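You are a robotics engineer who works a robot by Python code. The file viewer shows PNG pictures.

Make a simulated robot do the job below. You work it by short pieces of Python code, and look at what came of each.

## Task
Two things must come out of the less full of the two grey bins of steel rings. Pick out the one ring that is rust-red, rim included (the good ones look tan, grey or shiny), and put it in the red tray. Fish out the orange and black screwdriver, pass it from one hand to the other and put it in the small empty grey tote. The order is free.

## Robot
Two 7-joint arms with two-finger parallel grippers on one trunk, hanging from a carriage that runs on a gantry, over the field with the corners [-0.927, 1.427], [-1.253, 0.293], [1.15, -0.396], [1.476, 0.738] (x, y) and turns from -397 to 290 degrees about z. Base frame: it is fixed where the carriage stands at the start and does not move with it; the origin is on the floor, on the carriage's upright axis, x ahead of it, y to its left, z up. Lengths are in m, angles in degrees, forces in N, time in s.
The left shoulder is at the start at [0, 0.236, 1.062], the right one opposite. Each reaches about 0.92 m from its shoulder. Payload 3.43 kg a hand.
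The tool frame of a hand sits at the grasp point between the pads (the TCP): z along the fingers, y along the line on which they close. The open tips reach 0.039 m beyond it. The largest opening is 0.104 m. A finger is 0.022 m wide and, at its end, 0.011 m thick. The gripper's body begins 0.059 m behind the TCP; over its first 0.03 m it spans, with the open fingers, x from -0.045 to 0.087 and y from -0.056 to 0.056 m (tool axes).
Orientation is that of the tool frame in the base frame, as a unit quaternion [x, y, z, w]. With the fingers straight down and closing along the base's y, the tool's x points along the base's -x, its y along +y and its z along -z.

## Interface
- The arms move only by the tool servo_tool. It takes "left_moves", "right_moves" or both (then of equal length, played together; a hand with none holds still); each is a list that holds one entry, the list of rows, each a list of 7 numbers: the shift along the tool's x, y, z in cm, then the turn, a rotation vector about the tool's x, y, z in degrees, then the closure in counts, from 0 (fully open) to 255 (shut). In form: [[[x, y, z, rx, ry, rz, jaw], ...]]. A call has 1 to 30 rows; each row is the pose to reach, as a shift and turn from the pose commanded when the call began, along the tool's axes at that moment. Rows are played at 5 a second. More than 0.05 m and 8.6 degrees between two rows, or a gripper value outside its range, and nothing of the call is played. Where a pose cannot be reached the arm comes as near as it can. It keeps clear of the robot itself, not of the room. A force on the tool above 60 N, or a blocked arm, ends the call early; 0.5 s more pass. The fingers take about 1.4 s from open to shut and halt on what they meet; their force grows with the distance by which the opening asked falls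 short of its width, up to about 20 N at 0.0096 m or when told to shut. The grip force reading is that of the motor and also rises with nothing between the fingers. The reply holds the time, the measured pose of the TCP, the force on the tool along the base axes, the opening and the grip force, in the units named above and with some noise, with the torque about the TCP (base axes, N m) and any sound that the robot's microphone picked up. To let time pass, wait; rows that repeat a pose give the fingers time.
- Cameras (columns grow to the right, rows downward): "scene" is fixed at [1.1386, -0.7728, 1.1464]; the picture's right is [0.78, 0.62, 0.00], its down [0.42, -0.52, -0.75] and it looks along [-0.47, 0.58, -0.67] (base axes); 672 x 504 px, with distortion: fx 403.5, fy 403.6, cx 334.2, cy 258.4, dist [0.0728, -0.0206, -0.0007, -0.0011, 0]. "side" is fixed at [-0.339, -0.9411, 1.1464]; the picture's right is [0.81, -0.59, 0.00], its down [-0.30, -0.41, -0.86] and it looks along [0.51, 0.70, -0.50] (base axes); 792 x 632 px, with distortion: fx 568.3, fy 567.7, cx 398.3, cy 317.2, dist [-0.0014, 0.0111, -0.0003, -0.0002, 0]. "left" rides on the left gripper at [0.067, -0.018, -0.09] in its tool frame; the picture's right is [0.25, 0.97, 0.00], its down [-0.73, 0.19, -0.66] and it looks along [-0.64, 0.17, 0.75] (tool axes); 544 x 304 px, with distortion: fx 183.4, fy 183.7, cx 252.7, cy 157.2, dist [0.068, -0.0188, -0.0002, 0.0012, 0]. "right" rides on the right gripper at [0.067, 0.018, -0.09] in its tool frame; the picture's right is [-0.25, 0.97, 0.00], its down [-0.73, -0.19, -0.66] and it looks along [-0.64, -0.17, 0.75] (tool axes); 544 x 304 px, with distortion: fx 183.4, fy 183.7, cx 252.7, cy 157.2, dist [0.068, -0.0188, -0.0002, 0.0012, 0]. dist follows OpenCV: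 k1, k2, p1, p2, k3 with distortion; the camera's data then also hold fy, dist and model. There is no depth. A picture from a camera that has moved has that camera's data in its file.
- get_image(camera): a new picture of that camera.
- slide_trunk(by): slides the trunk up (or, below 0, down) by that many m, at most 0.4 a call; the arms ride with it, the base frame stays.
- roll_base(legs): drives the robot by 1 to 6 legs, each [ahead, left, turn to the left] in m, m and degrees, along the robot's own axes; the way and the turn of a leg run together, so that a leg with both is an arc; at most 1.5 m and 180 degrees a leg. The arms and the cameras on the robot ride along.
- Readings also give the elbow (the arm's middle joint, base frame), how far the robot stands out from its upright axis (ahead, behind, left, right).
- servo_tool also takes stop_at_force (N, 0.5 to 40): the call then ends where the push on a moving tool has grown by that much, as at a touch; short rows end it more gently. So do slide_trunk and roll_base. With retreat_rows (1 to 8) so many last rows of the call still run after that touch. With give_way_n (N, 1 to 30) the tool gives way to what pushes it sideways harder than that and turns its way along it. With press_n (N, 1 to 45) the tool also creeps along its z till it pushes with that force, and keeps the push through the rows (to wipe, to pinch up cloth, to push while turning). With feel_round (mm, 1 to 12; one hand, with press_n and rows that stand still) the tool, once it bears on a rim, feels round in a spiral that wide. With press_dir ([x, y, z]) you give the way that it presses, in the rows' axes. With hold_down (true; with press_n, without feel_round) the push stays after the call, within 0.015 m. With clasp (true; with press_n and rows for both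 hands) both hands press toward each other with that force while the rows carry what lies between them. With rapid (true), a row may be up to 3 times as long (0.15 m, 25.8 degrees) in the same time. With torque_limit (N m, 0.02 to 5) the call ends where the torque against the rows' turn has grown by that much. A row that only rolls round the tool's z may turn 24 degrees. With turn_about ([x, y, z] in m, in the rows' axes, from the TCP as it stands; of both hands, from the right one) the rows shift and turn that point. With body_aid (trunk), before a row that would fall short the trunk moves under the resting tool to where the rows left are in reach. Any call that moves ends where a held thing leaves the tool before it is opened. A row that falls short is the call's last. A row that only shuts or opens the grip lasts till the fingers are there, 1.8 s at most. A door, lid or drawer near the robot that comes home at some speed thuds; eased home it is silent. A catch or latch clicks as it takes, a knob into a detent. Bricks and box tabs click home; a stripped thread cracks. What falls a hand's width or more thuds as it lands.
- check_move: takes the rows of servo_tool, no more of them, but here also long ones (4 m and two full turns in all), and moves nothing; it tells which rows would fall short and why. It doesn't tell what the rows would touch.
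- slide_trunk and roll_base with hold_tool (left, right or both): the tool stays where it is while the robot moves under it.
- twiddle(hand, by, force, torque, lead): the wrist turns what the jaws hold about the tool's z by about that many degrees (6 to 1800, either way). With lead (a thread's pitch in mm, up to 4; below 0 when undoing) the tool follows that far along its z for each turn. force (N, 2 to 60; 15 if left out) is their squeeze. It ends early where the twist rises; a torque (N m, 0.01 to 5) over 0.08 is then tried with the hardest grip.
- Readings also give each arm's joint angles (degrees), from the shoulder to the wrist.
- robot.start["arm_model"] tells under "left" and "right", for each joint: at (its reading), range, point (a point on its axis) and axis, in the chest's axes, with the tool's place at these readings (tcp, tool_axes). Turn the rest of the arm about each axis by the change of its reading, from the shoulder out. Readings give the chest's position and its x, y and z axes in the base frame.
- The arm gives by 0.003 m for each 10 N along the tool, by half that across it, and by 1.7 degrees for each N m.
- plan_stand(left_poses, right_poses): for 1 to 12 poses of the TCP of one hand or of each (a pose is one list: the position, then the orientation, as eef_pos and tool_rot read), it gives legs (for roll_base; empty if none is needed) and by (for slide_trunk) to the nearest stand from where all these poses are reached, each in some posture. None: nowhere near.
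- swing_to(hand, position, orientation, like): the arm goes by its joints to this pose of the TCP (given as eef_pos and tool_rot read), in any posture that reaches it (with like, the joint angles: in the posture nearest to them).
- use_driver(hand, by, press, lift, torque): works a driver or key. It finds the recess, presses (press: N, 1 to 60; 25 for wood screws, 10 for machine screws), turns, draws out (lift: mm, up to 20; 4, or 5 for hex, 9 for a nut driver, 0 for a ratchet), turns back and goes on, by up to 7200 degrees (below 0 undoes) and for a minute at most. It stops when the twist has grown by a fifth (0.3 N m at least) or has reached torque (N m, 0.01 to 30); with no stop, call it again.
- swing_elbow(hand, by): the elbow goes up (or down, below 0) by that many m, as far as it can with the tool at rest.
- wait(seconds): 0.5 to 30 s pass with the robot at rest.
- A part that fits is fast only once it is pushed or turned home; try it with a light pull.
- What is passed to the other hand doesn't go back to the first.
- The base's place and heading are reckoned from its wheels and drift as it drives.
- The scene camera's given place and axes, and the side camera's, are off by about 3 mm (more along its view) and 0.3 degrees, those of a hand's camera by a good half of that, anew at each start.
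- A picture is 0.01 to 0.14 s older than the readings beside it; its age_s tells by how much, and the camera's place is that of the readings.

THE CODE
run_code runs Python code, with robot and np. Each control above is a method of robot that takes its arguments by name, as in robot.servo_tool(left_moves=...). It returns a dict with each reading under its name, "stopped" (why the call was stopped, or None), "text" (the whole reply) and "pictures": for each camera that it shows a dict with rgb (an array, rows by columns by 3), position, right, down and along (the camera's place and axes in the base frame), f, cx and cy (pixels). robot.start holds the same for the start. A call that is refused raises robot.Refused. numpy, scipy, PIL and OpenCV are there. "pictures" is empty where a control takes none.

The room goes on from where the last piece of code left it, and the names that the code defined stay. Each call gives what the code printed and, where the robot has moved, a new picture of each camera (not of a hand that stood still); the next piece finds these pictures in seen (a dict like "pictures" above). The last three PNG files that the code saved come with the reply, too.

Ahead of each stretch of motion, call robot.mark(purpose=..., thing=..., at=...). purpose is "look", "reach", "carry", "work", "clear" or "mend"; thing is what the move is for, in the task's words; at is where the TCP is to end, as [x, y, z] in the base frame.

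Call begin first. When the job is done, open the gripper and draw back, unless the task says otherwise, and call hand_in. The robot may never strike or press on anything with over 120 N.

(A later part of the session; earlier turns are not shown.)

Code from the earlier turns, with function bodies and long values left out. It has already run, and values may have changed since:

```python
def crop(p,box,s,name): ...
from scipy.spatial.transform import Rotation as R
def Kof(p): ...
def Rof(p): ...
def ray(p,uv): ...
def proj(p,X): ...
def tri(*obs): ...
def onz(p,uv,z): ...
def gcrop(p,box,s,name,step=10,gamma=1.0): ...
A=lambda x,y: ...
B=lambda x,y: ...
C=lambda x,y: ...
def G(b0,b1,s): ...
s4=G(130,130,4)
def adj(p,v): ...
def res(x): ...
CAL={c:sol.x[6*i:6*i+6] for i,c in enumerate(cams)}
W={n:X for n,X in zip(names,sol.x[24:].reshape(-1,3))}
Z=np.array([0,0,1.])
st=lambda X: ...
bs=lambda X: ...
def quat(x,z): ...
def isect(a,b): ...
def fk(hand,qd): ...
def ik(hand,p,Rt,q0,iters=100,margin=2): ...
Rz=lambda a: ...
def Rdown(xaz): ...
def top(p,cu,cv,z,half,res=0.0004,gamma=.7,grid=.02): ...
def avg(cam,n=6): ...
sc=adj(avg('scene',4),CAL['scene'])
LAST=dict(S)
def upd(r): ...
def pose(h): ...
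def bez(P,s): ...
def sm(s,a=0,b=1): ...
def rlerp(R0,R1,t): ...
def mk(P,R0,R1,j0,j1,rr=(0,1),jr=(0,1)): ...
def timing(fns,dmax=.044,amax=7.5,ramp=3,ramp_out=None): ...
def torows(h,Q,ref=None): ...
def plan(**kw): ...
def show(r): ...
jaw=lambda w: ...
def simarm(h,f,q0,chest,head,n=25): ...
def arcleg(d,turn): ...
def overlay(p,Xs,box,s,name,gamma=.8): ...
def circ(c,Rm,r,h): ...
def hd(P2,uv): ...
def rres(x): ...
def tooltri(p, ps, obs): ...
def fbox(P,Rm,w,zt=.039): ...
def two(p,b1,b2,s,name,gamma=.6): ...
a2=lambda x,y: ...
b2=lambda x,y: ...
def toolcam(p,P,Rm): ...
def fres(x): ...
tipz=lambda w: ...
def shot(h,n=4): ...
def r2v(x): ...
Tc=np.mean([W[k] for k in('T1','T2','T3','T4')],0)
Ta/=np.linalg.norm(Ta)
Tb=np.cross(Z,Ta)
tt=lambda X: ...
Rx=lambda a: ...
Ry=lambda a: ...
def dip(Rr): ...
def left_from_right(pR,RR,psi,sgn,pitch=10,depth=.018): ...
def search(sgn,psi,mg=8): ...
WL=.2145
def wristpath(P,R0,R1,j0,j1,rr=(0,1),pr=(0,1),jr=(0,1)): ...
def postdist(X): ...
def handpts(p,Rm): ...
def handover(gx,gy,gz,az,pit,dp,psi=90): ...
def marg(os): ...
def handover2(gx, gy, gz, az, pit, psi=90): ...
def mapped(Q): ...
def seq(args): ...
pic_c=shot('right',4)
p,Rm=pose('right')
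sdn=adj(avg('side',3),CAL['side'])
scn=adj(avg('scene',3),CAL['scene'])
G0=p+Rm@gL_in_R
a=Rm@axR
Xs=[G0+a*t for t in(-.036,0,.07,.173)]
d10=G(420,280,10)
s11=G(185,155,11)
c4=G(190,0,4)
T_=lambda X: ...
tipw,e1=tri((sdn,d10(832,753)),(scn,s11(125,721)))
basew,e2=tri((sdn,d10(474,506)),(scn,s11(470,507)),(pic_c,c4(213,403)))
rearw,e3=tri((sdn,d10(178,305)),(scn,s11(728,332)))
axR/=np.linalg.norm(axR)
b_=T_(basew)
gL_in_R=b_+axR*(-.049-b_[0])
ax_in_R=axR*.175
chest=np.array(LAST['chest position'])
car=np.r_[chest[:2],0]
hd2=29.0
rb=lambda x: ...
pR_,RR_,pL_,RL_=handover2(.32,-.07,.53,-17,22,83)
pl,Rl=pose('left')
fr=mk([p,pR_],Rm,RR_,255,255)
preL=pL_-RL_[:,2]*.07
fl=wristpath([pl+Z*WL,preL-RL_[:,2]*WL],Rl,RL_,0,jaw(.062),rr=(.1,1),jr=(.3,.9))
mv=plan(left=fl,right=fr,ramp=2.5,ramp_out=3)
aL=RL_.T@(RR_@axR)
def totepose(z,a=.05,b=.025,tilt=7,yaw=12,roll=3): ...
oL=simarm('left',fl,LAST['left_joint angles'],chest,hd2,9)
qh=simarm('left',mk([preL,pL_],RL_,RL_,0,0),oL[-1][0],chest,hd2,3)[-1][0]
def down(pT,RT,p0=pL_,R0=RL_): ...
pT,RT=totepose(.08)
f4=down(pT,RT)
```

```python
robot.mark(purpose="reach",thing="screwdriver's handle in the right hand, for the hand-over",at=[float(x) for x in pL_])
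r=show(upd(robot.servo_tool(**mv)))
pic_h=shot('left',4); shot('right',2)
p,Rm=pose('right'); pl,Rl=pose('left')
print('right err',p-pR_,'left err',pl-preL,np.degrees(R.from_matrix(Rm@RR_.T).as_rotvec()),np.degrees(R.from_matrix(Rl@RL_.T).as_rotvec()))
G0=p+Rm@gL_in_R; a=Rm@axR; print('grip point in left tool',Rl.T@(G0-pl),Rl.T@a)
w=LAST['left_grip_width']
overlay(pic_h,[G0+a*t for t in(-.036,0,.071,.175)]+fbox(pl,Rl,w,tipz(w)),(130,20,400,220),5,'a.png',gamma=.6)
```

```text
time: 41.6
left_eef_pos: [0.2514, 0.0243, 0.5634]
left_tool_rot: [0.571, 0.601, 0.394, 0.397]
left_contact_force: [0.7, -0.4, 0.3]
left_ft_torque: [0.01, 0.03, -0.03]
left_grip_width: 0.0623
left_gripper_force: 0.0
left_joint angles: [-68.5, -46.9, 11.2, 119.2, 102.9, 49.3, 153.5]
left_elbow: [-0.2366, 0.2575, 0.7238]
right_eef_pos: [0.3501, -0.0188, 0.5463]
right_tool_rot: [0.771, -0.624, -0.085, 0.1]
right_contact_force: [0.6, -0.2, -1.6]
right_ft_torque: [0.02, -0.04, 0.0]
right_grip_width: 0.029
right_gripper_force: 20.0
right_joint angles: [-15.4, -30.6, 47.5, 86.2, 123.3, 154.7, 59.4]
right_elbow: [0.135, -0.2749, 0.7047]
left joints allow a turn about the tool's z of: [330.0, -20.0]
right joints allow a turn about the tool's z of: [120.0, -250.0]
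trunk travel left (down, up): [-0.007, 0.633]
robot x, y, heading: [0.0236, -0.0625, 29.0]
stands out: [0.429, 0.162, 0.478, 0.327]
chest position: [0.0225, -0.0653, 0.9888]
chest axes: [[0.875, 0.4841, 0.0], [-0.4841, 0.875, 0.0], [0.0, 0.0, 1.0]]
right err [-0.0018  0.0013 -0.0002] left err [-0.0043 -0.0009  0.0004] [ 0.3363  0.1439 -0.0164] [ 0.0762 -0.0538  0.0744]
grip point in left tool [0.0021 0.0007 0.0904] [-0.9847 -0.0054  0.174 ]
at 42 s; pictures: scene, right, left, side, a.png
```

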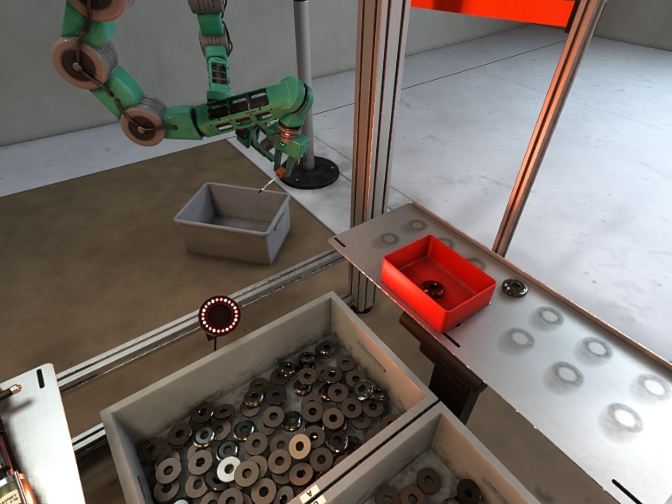

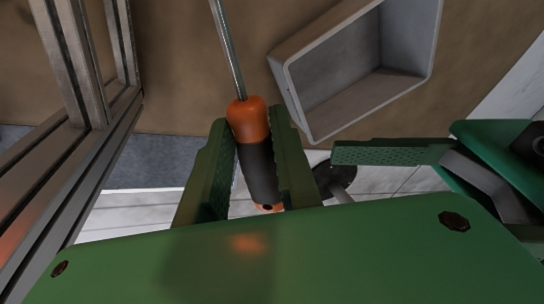

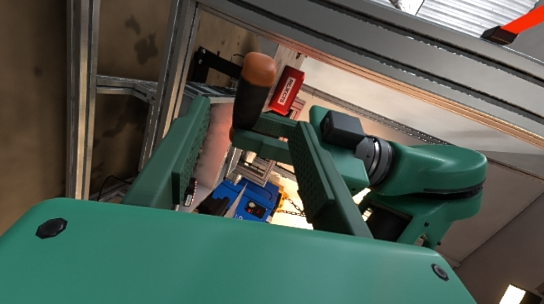

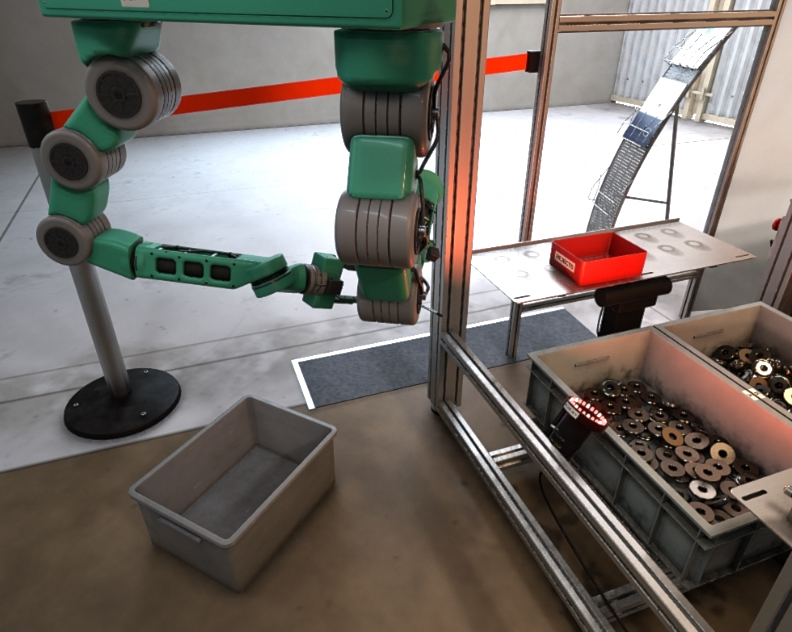

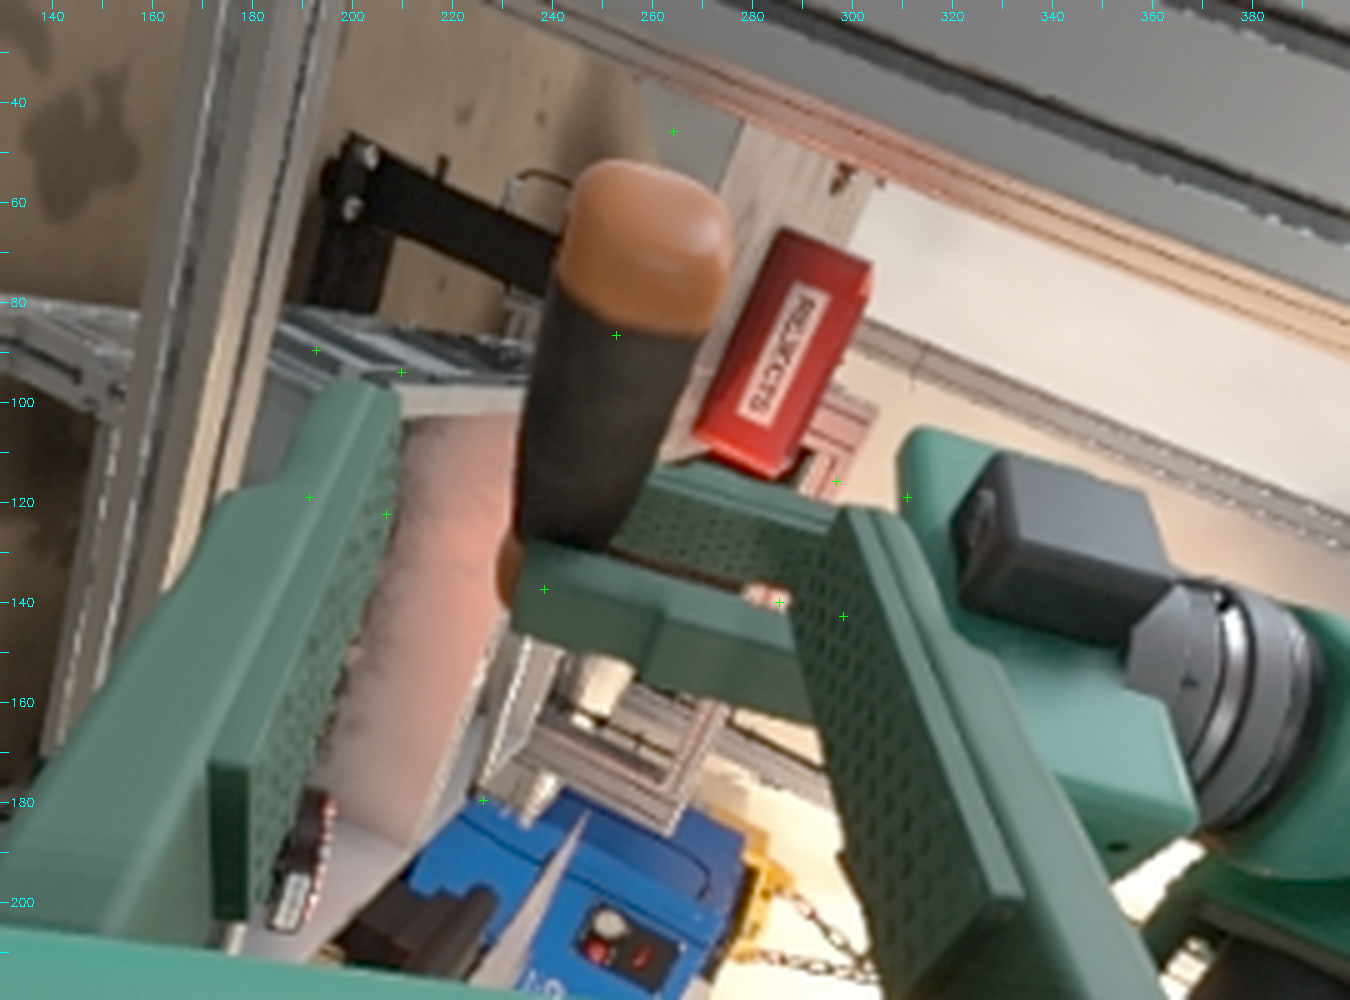

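```python
goal=G0-Rl[:,2]*.0165
mv=plan(left=mk([pl,goal],Rl,Rl,jaw(.062),jaw(.05),jr=(.3,1)),dmax=.022,ramp=2,ramp_out=3.5)
robot.mark(purpose="reach",thing="screwdriver's handle in the right hand, for the hand-over",at=[float(x) for x in goal])
r=upd(robot.servo_tool(**mv)); print(r['stopped'],r['left_contact_force'],r['right_contact_force'],r['left_grip_width'])
p,Rm=pose('right'); pl,Rl=pose('left'); gl=Rl.T@(p+Rm@gL_in_R-pl); print('grip point in left tool',gl)
if not r['stopped'] and np.linalg.norm(r['left_contact_force'])<4 and abs(gl[1])<.003 and gl[2]<.0205:
    r=show(upd(robot.servo_tool(left_moves=[[[0,0,0,0,0,0,190],[0,0,0,0,0,0,255]]])))
pic_h2=shot('left',3); gcrop(pic_h2,(130,20,400,220),5,'a.png',gamma=.6)
gcrop(shot('right',3),(170,60,440,240),5,'b.png',gamma=.6)
```

```text
None [-0.2, 0.5, -0.1] [-0.1, 0.2, -0.8] 0.0502
grip point in left tool [ 0.0003 -0.0012  0.0154]
time: 44.9
left_eef_pos: [0.3213, 0.029, 0.5368]
left_tool_rot: [0.571, 0.602, 0.394, 0.395]
left_contact_force: [0.5, -0.4, 0.4]
left_mean force: [0.14, -0.1, -0.05]
left_ft_torque: [0.08, 0.04, -0.02]
left_grip_width: 0.0305
left_gripper_force: 19.4
left_joint angles: [-57.4, -36.2, 12.3, 107.9, 112.6, 38.3, 146.7]
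left_elbow: [-0.2024, 0.2, 0.6934]
right_eef_pos: [0.3501, -0.0194, 0.5473]
right_tool_rot: [0.77, -0.624, -0.087, 0.103]
right_contact_force: [-0.1, 0.2, 2.4]
right_mean force: [-0.27, 0.04, 1.0]
right_ft_torque: [0.07, 0.04, 0.02]
right_grip_width: 0.029
right_gripper_force: 19.5
right_joint angles: [-15.4, -30.6, 48.2, 85.5, 122.7, 155.6, 58.7]
right_elbow: [0.1417, -0.2715, 0.7065]
left joints allow a turn about the tool's z of: [340.0, -20.0]
trunk travel left (down, up): [-0.001, 0.639]
robot x, y, heading: [0.0236, -0.0625, 29.0]
stands out: [0.431, 0.162, 0.414, 0.327]
chest position: [0.0224, -0.0653, 0.9888]
chest axes: [[0.875, 0.4841, 0.0], [-0.4841, 0.875, 0.0], [0.0, 0.0, 1.0]]
at 45 s; pictures: scene, left, side, a.png, b.png
```

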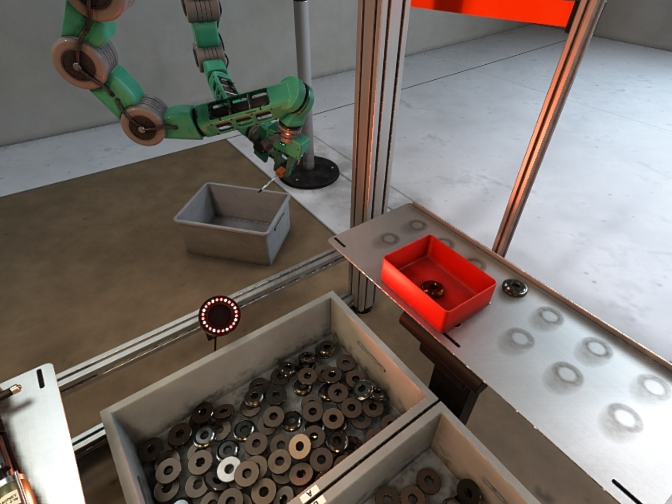

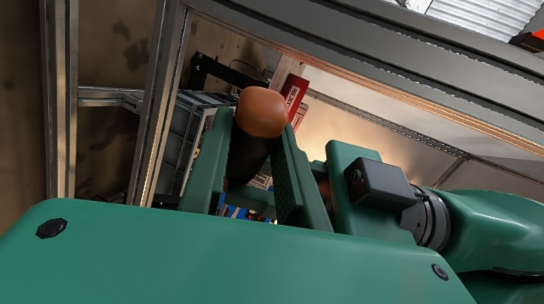

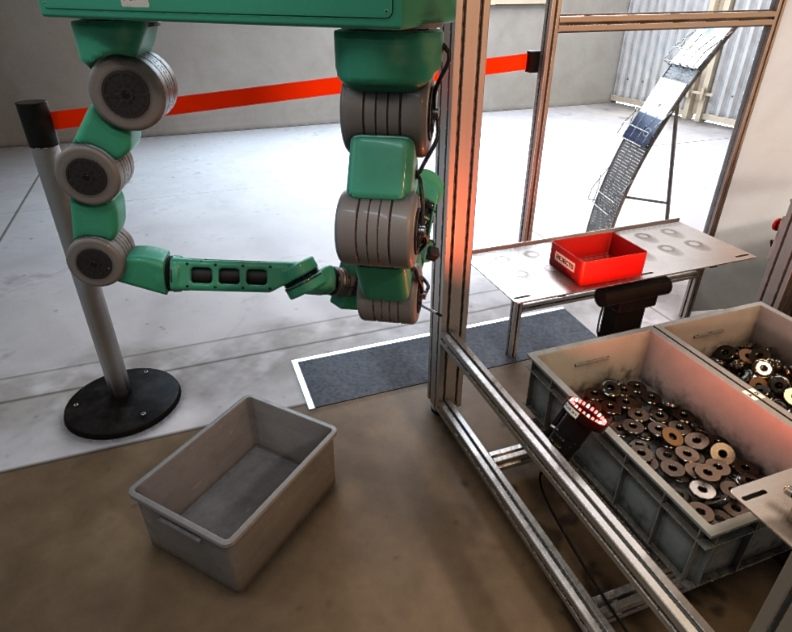

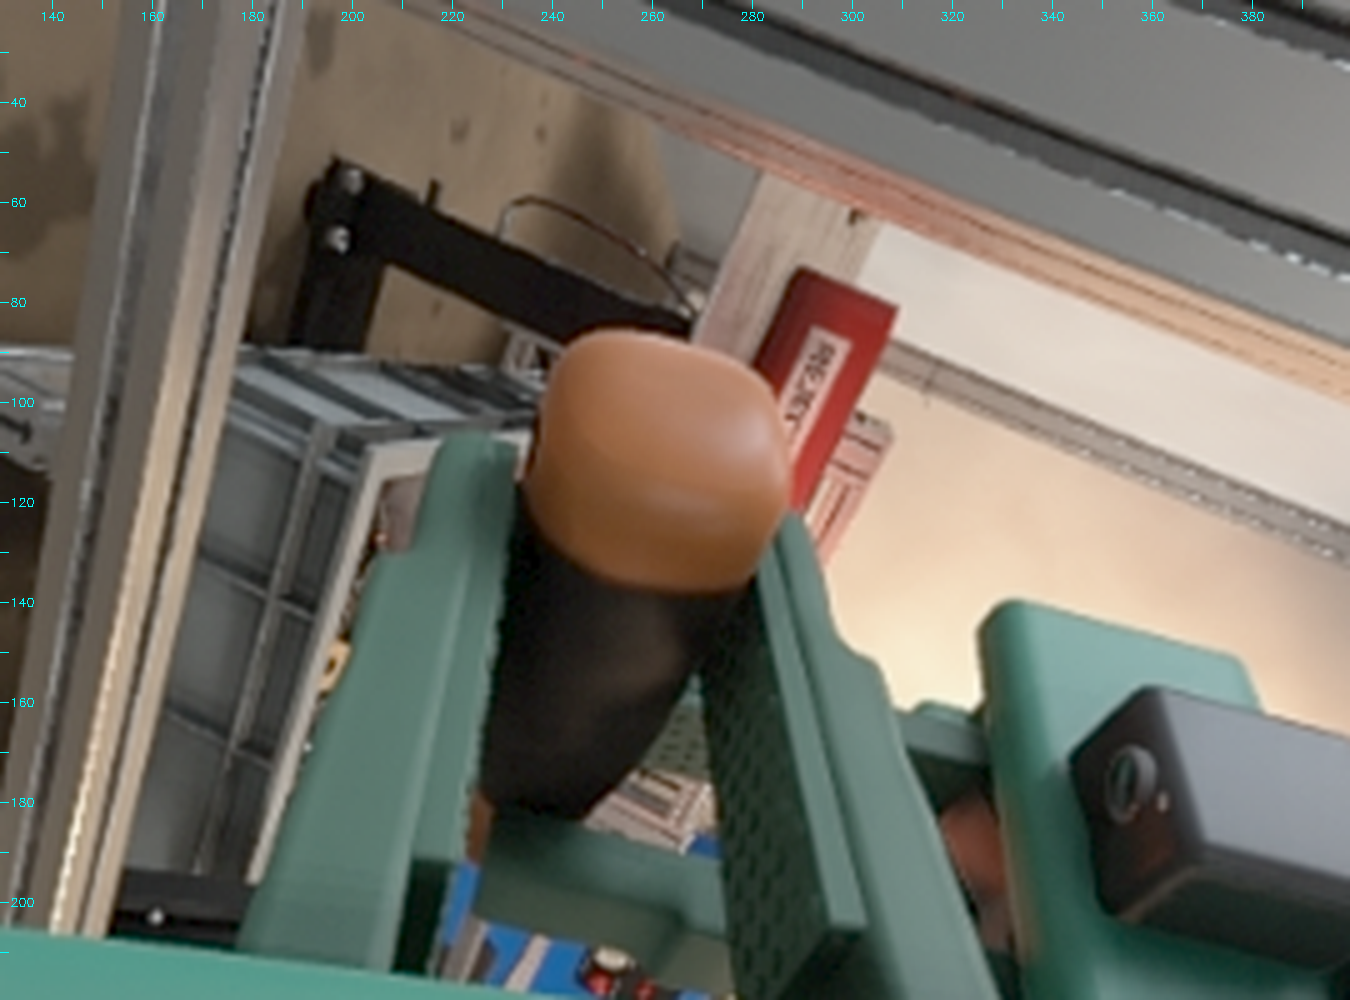

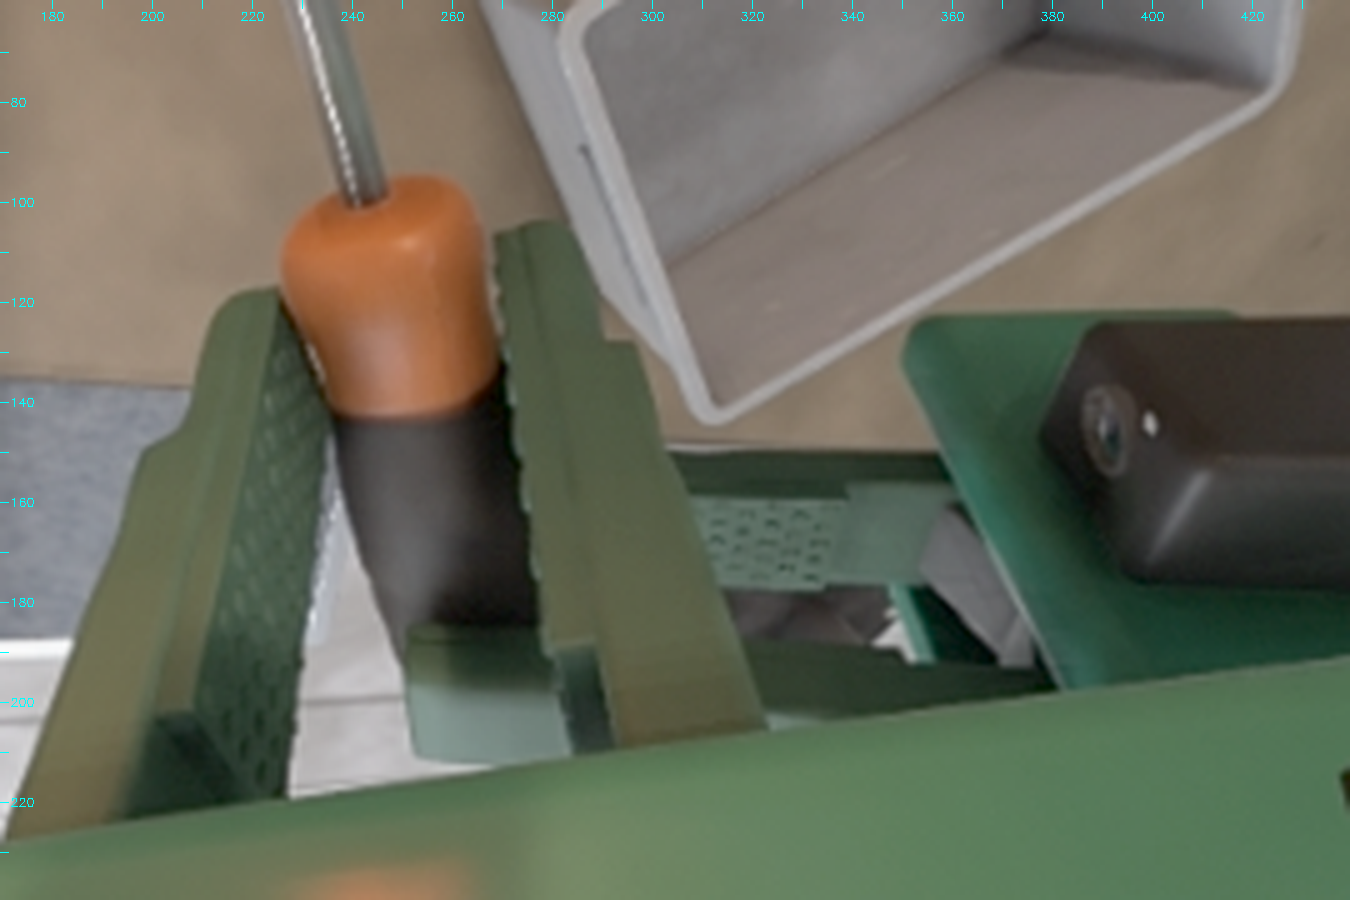

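```python
p,Rm=pose('right')
back=p-Rm[:,2]*.065+Rz(hd2)@np.array([-.015,-.06,0]); Rback=rlerp(Rm,Rdown(hd2+253),.6)
fb=mk([p,p-Rm[:,2]*.06,back],Rm,Rback,jaw(.056),jaw(.08),rr=(.4,1),jr=(.5,1))
ss=timing([fb],dmax=.035,ramp=2.5,ramp_out=2)
Q=[(p,Rm,jaw(.056))]*3+[fb(s) for s in ss]
rows=torows('right',Q); ck=robot.check_move(right_moves=[rows])['text']; print(ck,len(rows))
if 'every row' in ck:
    robot.mark(purpose="clear",thing="screwdriver, now in the left hand",at=[float(x) for x in back])
    r=show(upd(robot.servo_tool(right_moves=[rows])))
    pic_h3=shot('left',3); pl,Rl=pose('left')
    scn=adj(avg('scene',3),CAL['scene']); pic_r=shot('right',3)
    aL=np.array([-.9847,-.005,.174]); gL=np.array([0,0,.0155])
    Xs=[pl+Rl@(gL+aL*t) for t in(-.036,0,.071,.175)]
    overlay(pic_h3,Xs,(130,20,400,220),4,'a.png',gamma=.6)
    overlay(scn,Xs,(220,110,320,210),9,'b.png',gamma=.6)
    overlay(pic_r,Xs,(130,20,400,220),4,'c.png',gamma=.6)
```

```text
every row is in reach 8
time: 47.9
left_eef_pos: [0.321, 0.0277, 0.5362]
left_tool_rot: [0.571, 0.602, 0.394, 0.395]
left_contact_force: [-0.5, -0.1, -0.7]
left_ft_torque: [0.02, 0.03, 0.01]
left_grip_width: 0.0305
left_gripper_force: 19.0
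left_joint angles: [-57.4, -33.7, 7.9, 109.3, 112.1, 38.0, 147.6]
left_elbow: [-0.2014, 0.1989, 0.6995]
right_eef_pos: [0.3825, -0.0769, 0.6077]
right_tool_rot: [0.776, -0.628, -0.032, 0.04]
right_contact_force: [-0.4, -0.3, 0.1]
right_ft_torque: [-0.03, 0.0, 0.04]
right_grip_width: 0.0798
right_gripper_force: 0.1
right_joint angles: [-7.9, -47.2, 64.7, 90.5, 121.1, 149.6, 54.3]
right_elbow: [0.1097, -0.2924, 0.7392]
right joints allow a turn about the tool's z of: [130.0, -230.0]
trunk travel left (down, up): [-0.001, 0.639]
robot x, y, heading: [0.0236, -0.0625, 29.0]
stands out: [0.397, 0.198, 0.414, 0.316]
chest position: [0.0216, -0.0655, 0.9939]
chest axes: [[0.875, 0.4841, -0.0002], [-0.4841, 0.875, 0.0], [0.0002, 0.0001, 1.0]]
at 48 s; pictures: scene, right, side, a.png, b.png, c.png
```

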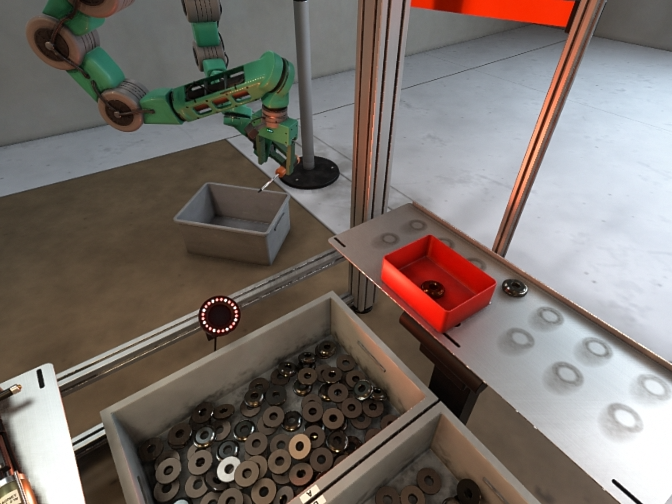

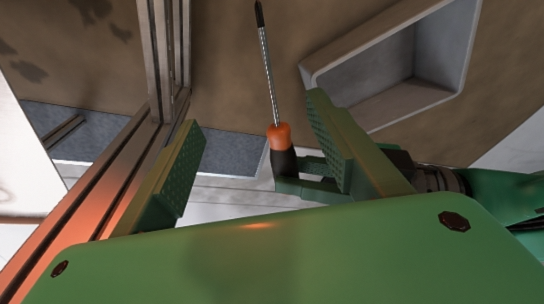

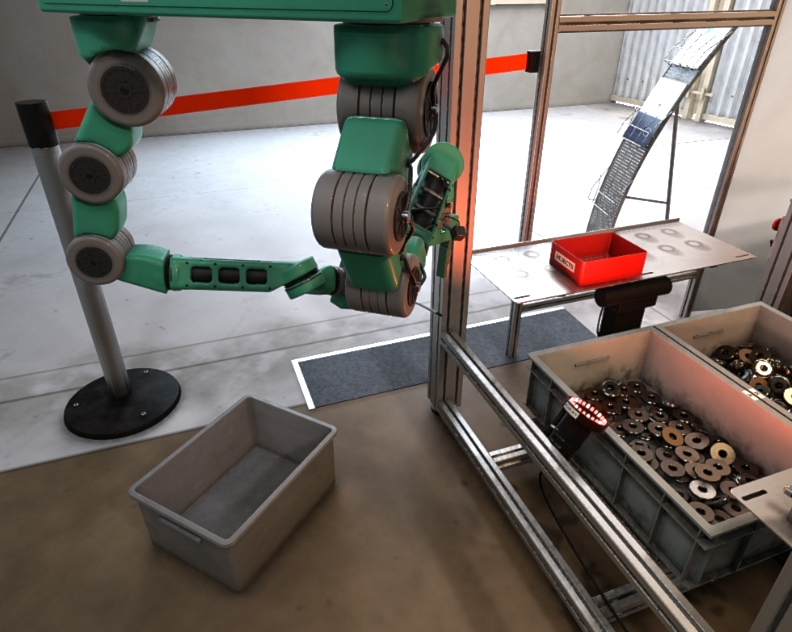

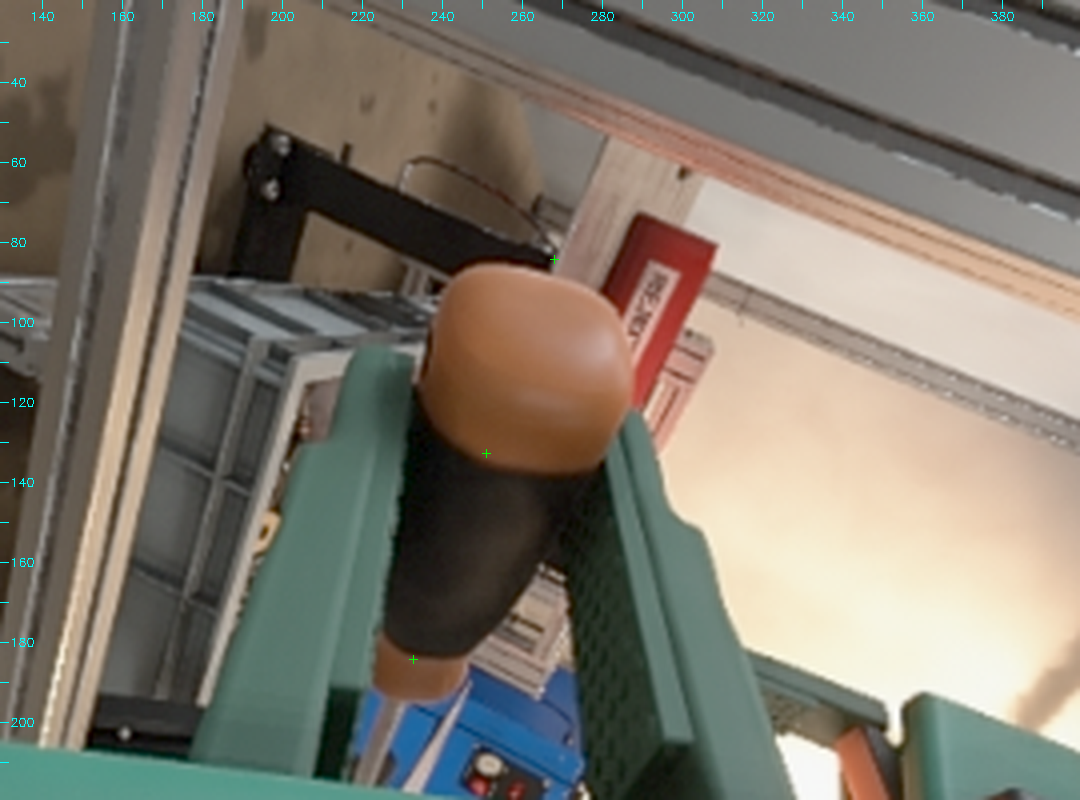

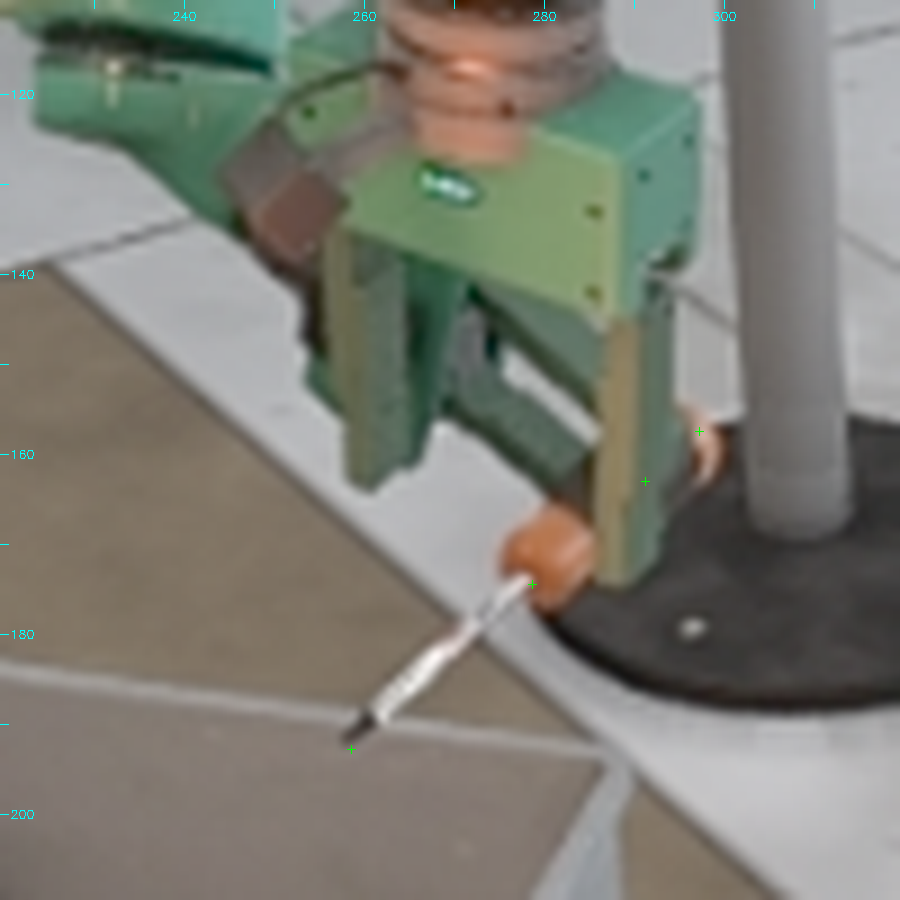

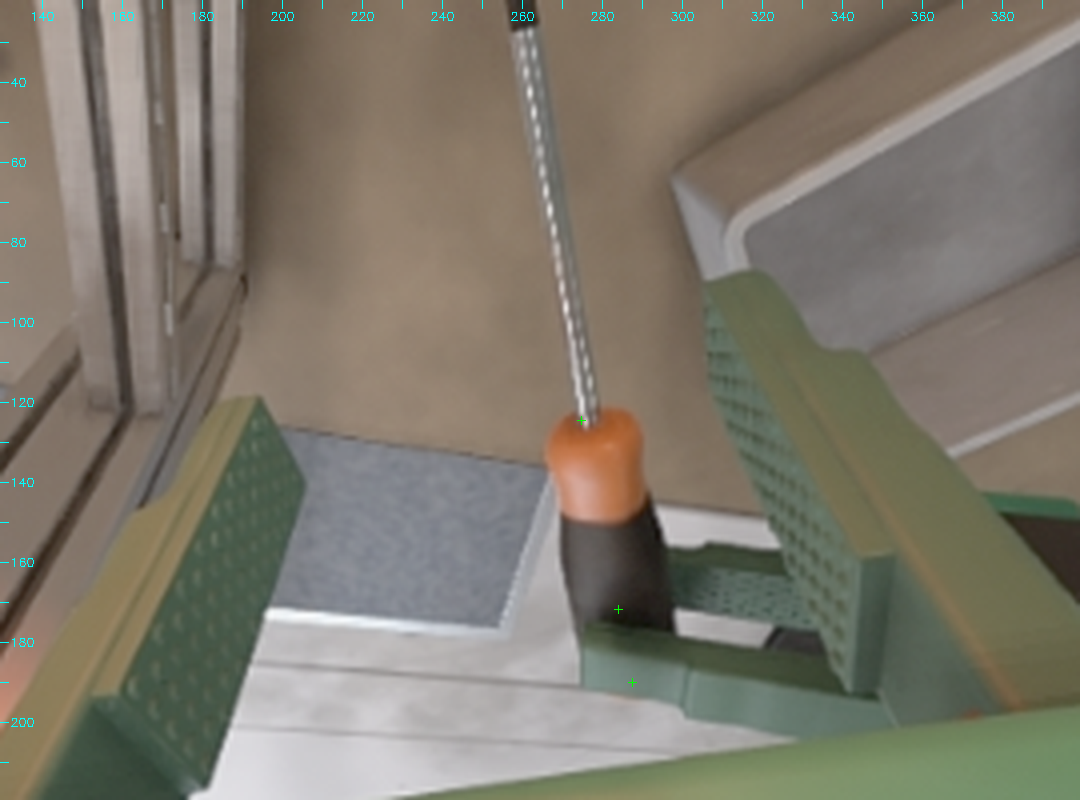

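```python
X,e=tri((sc,s4(345,343)),(pic_c,c4(1092,345))); print('inner floor corner',tt(X),e)
chest=np.array(LAST['chest position'])
def down(pT,RT,p0,R0):
    w0_=p0-R0[:,2]*WL; w1_=pT-RT[:,2]*WL
    return wristpath([w0_,w0_+(w1_-w0_)*[.6,.6,0],w1_+Z*.24,w1_],R0,RT,255,255,rr=(0,.62))
for z in(.078,.075,.072):
    pT,RT=totepose(z,b=.028); f4=down(pT,RT,pl,Rl)
    mv=plan(left=f4,dmax=.042,ramp=3,ramp_out=6)
    print(z,len(mv['left_moves'][0]),tt(pT+RT@(gL+aL*.175)),robot.check_move(**mv)['text'])
pT,RT=totepose(.076,b=.028); f4=down(pT,RT,pl,Rl)
for s,o in zip(np.linspace(0,1,16),simarm('left',f4,LAST['left_joint angles'],chest-[0,0,.005],hd2,16)):
    P_,R_,_=f4(s); print(o[0].round(0),round(o[1],4),tt(P_),tt(P_+R_@(gL+aL*.175)),tt(P_+R_@[.09,-.018,-.07]),tt(P_+R_@[0,.056,-.06])[1],tt(P_+R_@[0,-.056,-.06])[1])
```

```text
inner floor corner [-0.1841  0.1352  0.0083] [0.001, 0.001]
0.078 22 [-0.1125 -0.0032  0.0115] every row is in reach
0.075 22 [-0.1125 -0.0032  0.0085] left hand would fall short: row 22 (row 22: the arm is stretched; short by 0.004 m and 0.0 degrees; no clear posture reaches the last pose from here; with body_aid the robot looks for a place from which the rows are in reach)
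0.072 22 [-0.1125 -0.0032  0.0055] left hand would fall short: row 22 (row 22: the arm is stretched; short by 0.007 m and 0.0 degrees; no clear posture reaches the last pose from here; with body_aid the robot looks for a place from which the rows are in reach)
[-58. -34.   8. 110. 112.  39. 147.] 0.0 [ 0.3266 -0.2     0.5362] [ 0.2979 -0.3755  0.5225] [ 0.296  -0.0889  0.5436] -0.1848 -0.1707
[-58. -37.   8. 112. 114.  38. 145.] 0.0 [ 0.3089 -0.1861  0.5281] [ 0.2755 -0.3602  0.5091] [ 0.2812 -0.0746  0.5401] -0.1727 -0.1541
[-59. -41.   9. 113. 122.  39. 135.] 0.0 [ 0.2843 -0.1739  0.5063] [ 0.2378 -0.343   0.4738] [ 0.2652 -0.0626  0.5299] -0.1659 -0.1351
[-60. -44.  10. 113. 132.  41. 120.] 0.0 [ 0.2531 -0.1593  0.4747] [ 0.187  -0.3174  0.4252] [ 0.2475 -0.051   0.5143] -0.1601 -0.1121
[-60. -47.  11. 112. 142.  45. 103.] 0.0 [ 0.2167 -0.1386  0.4384] [ 0.1271 -0.2784  0.3732] [ 0.2284 -0.0384  0.4945] -0.151 -0.084
[-61. -50.  11. 111. 148.  52.  88.] 0.0 [ 0.1779 -0.1106  0.4026] [ 0.0645 -0.2257  0.3271] [ 0.2084 -0.0239  0.4724] -0.1361 -0.0518
[-62. -51.  11. 109. 151.  60.  75.] 0.0 [ 0.1409 -0.0774  0.3708] [ 0.0068 -0.1647  0.2921] [ 0.189  -0.0077  0.4492] -0.1155 -0.0183
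[-63. -51.  11. 107. 151.  66.  66.] 0.0 [ 0.1094 -0.0435  0.3439] [-0.0398 -0.1049  0.268 ] [0.1716 0.0088 0.4258] -0.0921 0.0129
[-64. -51.  10. 103. 151.  70.  60.] 0.0 [ 0.0859 -0.0148  0.3198] [-0.0725 -0.0564  0.2494] [0.1574 0.0237 0.4019] -0.0704 0.0379
[-66. -49.   8.  99. 152.  70.  59.] 0.0 [0.0715 0.0037 0.2953] [-0.0908 -0.0281  0.2286] [0.1472 0.0349 0.3767] -0.0553 0.0539
[-67. -46.   6.  95. 153.  66.  63.] 0.0 [0.0648 0.0114 0.2678] [-0.0977 -0.0198  0.2013] [0.1408 0.0422 0.3491] -0.0478 0.0614
[-68. -42.   4.  89. 154.  61.  66.] 0.0 [0.0596 0.0172 0.2369] [-0.1029 -0.014   0.1704] [0.1356 0.048  0.3182] -0.042 0.0673
[-70. -37.   2.  81. 155.  55.  70.] 0.0 [0.0555 0.0219 0.2023] [-0.1071 -0.0093  0.1358] [0.1314 0.0527 0.2836] -0.0373 0.0719
[-71. -30.  -1.  71. 156.  48.  75.] 0.0 [0.0525 0.0252 0.1641] [-0.1101 -0.0059  0.0976] [0.1284 0.056  0.2454] -0.034 0.0753
[-71. -20.  -5.  57. 156.  39.  81.] 0.0 [0.0506 0.0273 0.122 ] [-0.1119 -0.0039  0.0555] [0.1266 0.0581 0.2033] -0.0319 0.0773
[-72.   1. -13.  28. 151.  22.  97.] 0.0 [0.05  0.028 0.076] [-0.1125 -0.0032  0.0095] [0.126  0.0588 0.1573] -0.0312 0.078
at 48 s; pictures: scene, side
```

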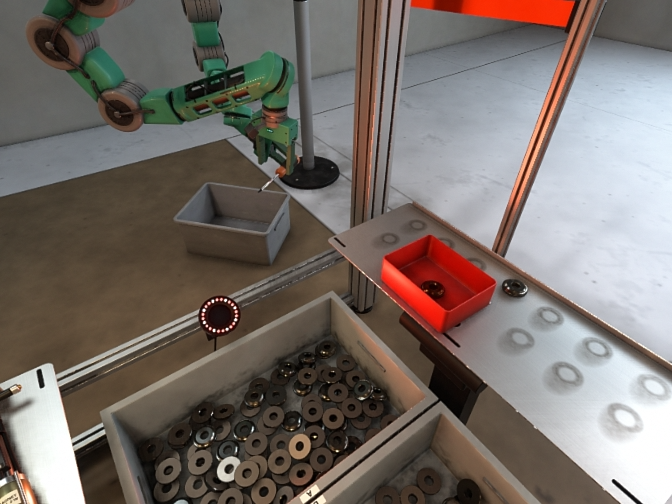

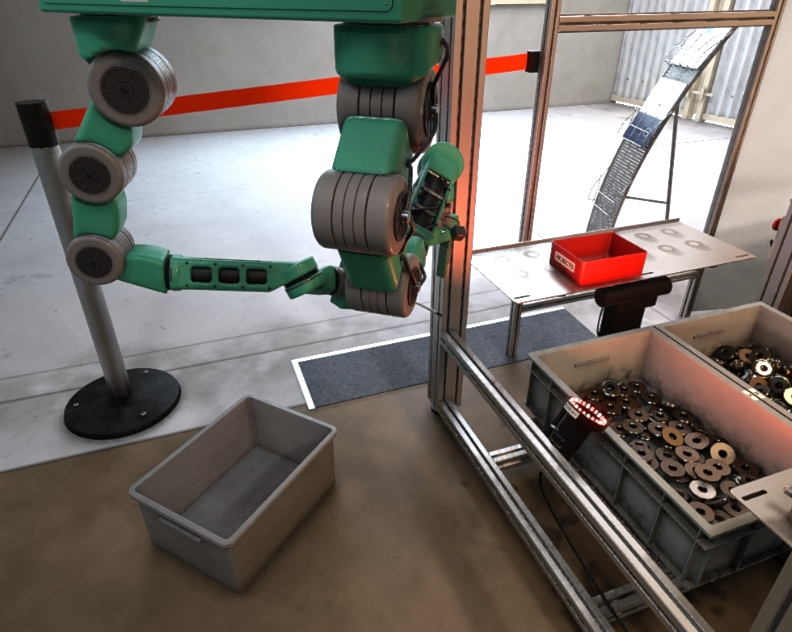

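```python
pT,RT=totepose(.078,b=.028); f4=down(pT,RT,pl,Rl)
mv=plan(left=f4,dmax=.042,ramp=3,ramp_out=6)
robot.mark(purpose="carry",thing="orange and black screwdriver to the small grey tote",at=[float(x) for x in pT])
r=show(upd(robot.servo_tool(**mv)))
pic_e=shot('left',3); gcrop(pic_e,(100,0,440,230),4,'a.png',gamma=.7)
sdn=adj(avg('side',3),CAL['side']); pl,Rl=pose('left')
overlay(sdn,[pl+Rl@(gL+aL*t) for t in(-.036,0,.071,.175)],(170,380,340,560),6,'b.png',gamma=.55)
print(tt(pl),tt(pl+Rl@(gL+aL*.175)))
```

```text
time: 52.9
left_eef_pos: [-0.0266, 0.1213, 0.0786]
left_tool_rot: [0.946, 0.317, 0.049, -0.045]
left_contact_force: [0.1, 0.0, -0.5]
left_ft_torque: [0.0, -0.04, 0.0]
left_grip_width: 0.0305
left_gripper_force: 18.9
left_joint angles: [-69.9, 6.6, -14.3, 18.7, 144.6, 16.8, 104.1]
left_elbow: [-0.068, 0.1151, 0.6662]
right_eef_pos: [0.3808, -0.0752, 0.6071]
right_tool_rot: [0.776, -0.628, -0.032, 0.04]
right_contact_force: [-0.1, -1.0, 0.2]
right_ft_torque: [-0.02, 0.02, -0.02]
right_grip_width: 0.0798
right_gripper_force: 0.1
right_joint angles: [-8.0, -47.2, 64.7, 90.5, 121.1, 149.6, 54.3]
right_elbow: [0.1097, -0.2924, 0.7392]
left joints allow a turn about the tool's z of: [0.0, 0.0]
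trunk travel left (down, up): [-0.007, 0.633]
robot x, y, heading: [0.0235, -0.0624, 29.0]
stands out: [0.397, 0.198, 0.327, 0.315]
chest position: [0.0213, -0.065, 0.9939]
chest axes: [[0.875, 0.4841, -0.0002], [-0.4841, 0.875, 0.0004], [0.0004, -0.0003, 1.0]]
[0.0514 0.032  0.0786] [-0.1113  0.0015  0.0122]
at 53 s; pictures: scene, left, side, a.png, b.png
```

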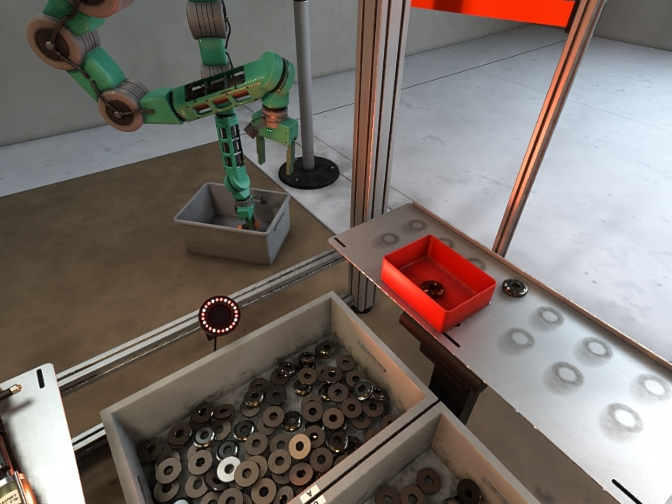

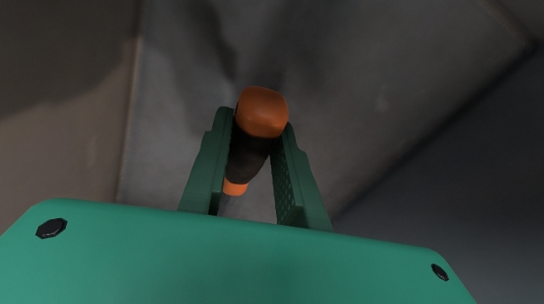

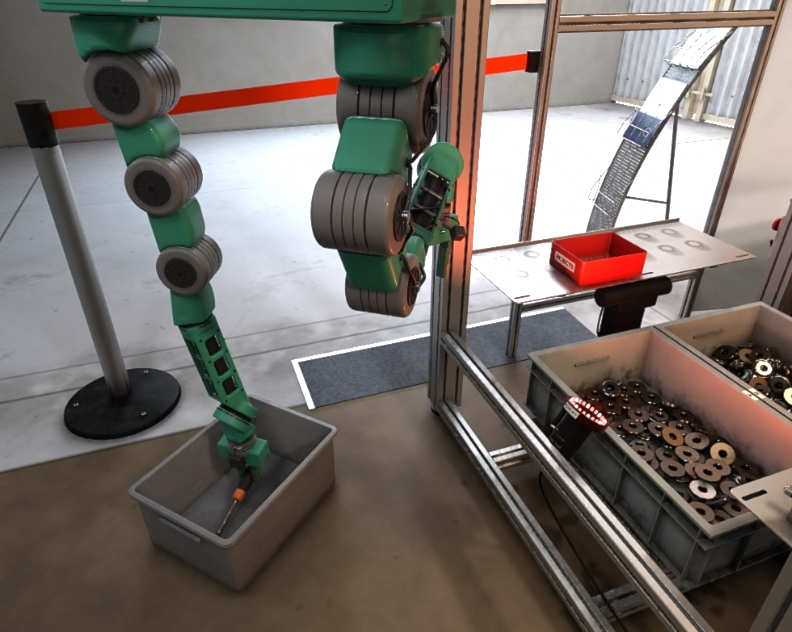

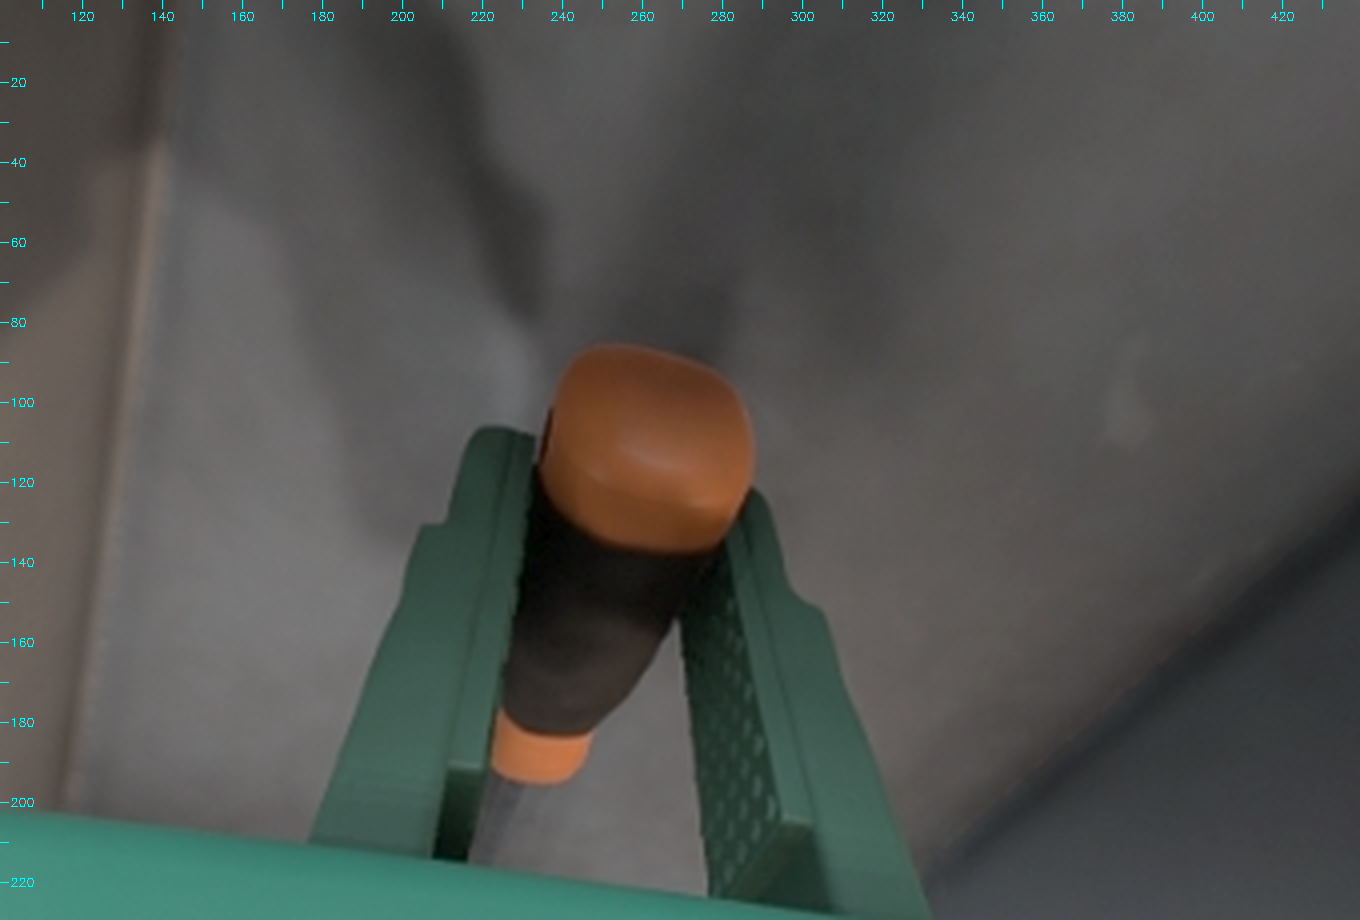

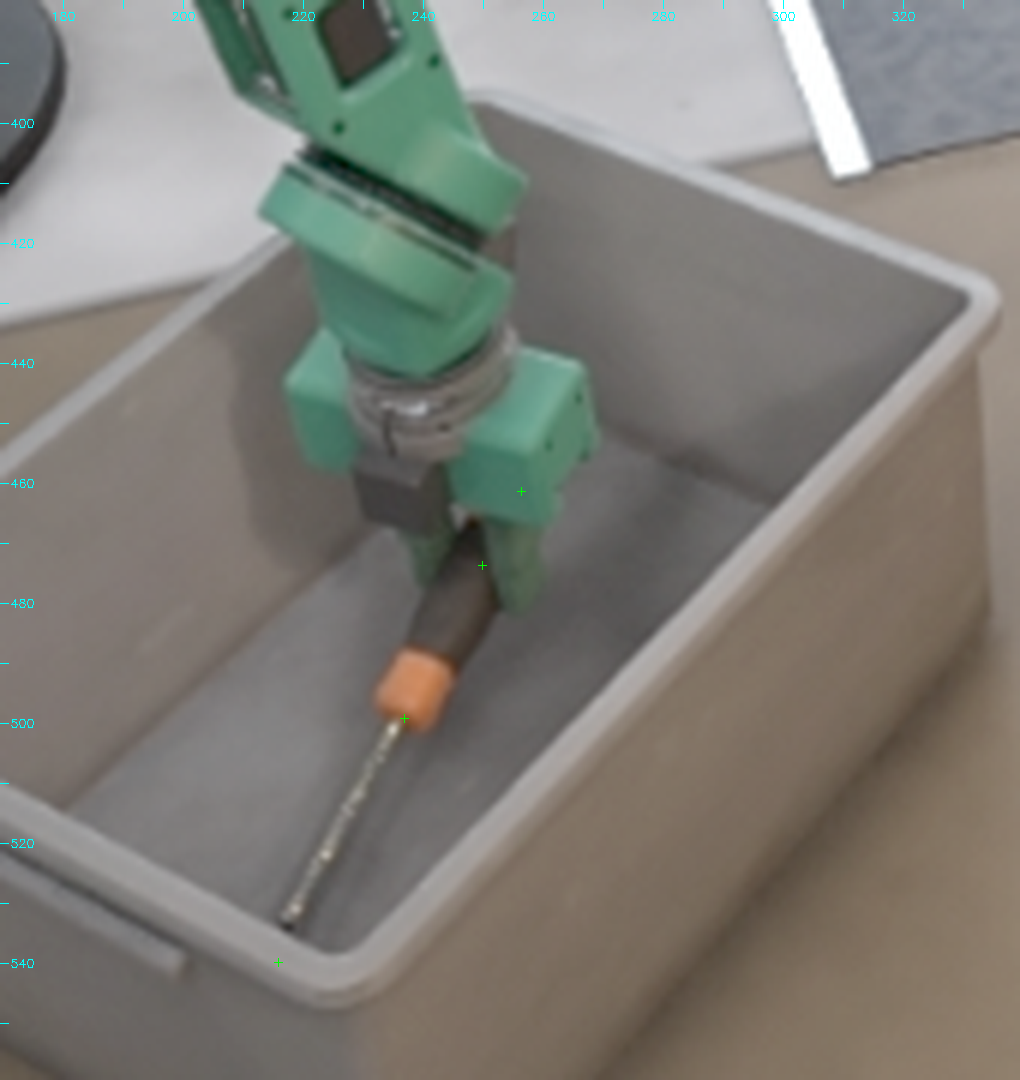

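```python
r=show(upd(robot.slide_trunk(by=-0.007)))
pl,Rl=pose('left'); print(tt(pl),tt(pl+Rl@(gL+aL*.175)))
gcrop(shot('left',3),(100,0,440,230),3,'a.png',gamma=.7)
```

```text
time: 53.7
left_eef_pos: [-0.0241, 0.1194, 0.0712]
left_tool_rot: [0.946, 0.316, 0.049, -0.044]
left_contact_force: [0.5, 0.4, -0.4]
left_ft_torque: [0.03, -0.04, -0.02]
left_grip_width: 0.0305
left_gripper_force: 18.7
left_joint angles: [-69.5, 7.0, -14.4, 18.3, 144.4, 16.6, 104.1]
left_elbow: [-0.0659, 0.1186, 0.6616]
right_eef_pos: [0.3832, -0.0756, 0.6013]
right_tool_rot: [0.776, -0.628, -0.032, 0.04]
right_contact_force: [-0.2, 0.1, -0.4]
right_ft_torque: [0.03, 0.03, 0.0]
right_grip_width: 0.0798
right_gripper_force: 0.0
right_joint angles: [-7.9, -47.2, 64.8, 90.4, 121.1, 149.6, 54.2]
right_elbow: [0.1077, -0.2944, 0.7362]
trunk travel left (down, up): [0.0, 0.64]
robot x, y, heading: [0.0236, -0.0625, 29.0]
stands out: [0.398, 0.197, 0.327, 0.316]
chest position: [0.0218, -0.0654, 0.9873]
chest axes: [[0.875, 0.4841, 0.0001], [-0.4841, 0.875, -0.0002], [-0.0002, 0.0001, 1.0]]
[0.0529 0.0293 0.0712] [-0.1099 -0.0011  0.0049]
at 54 s; pictures: scene, right, left, side, a.png
```

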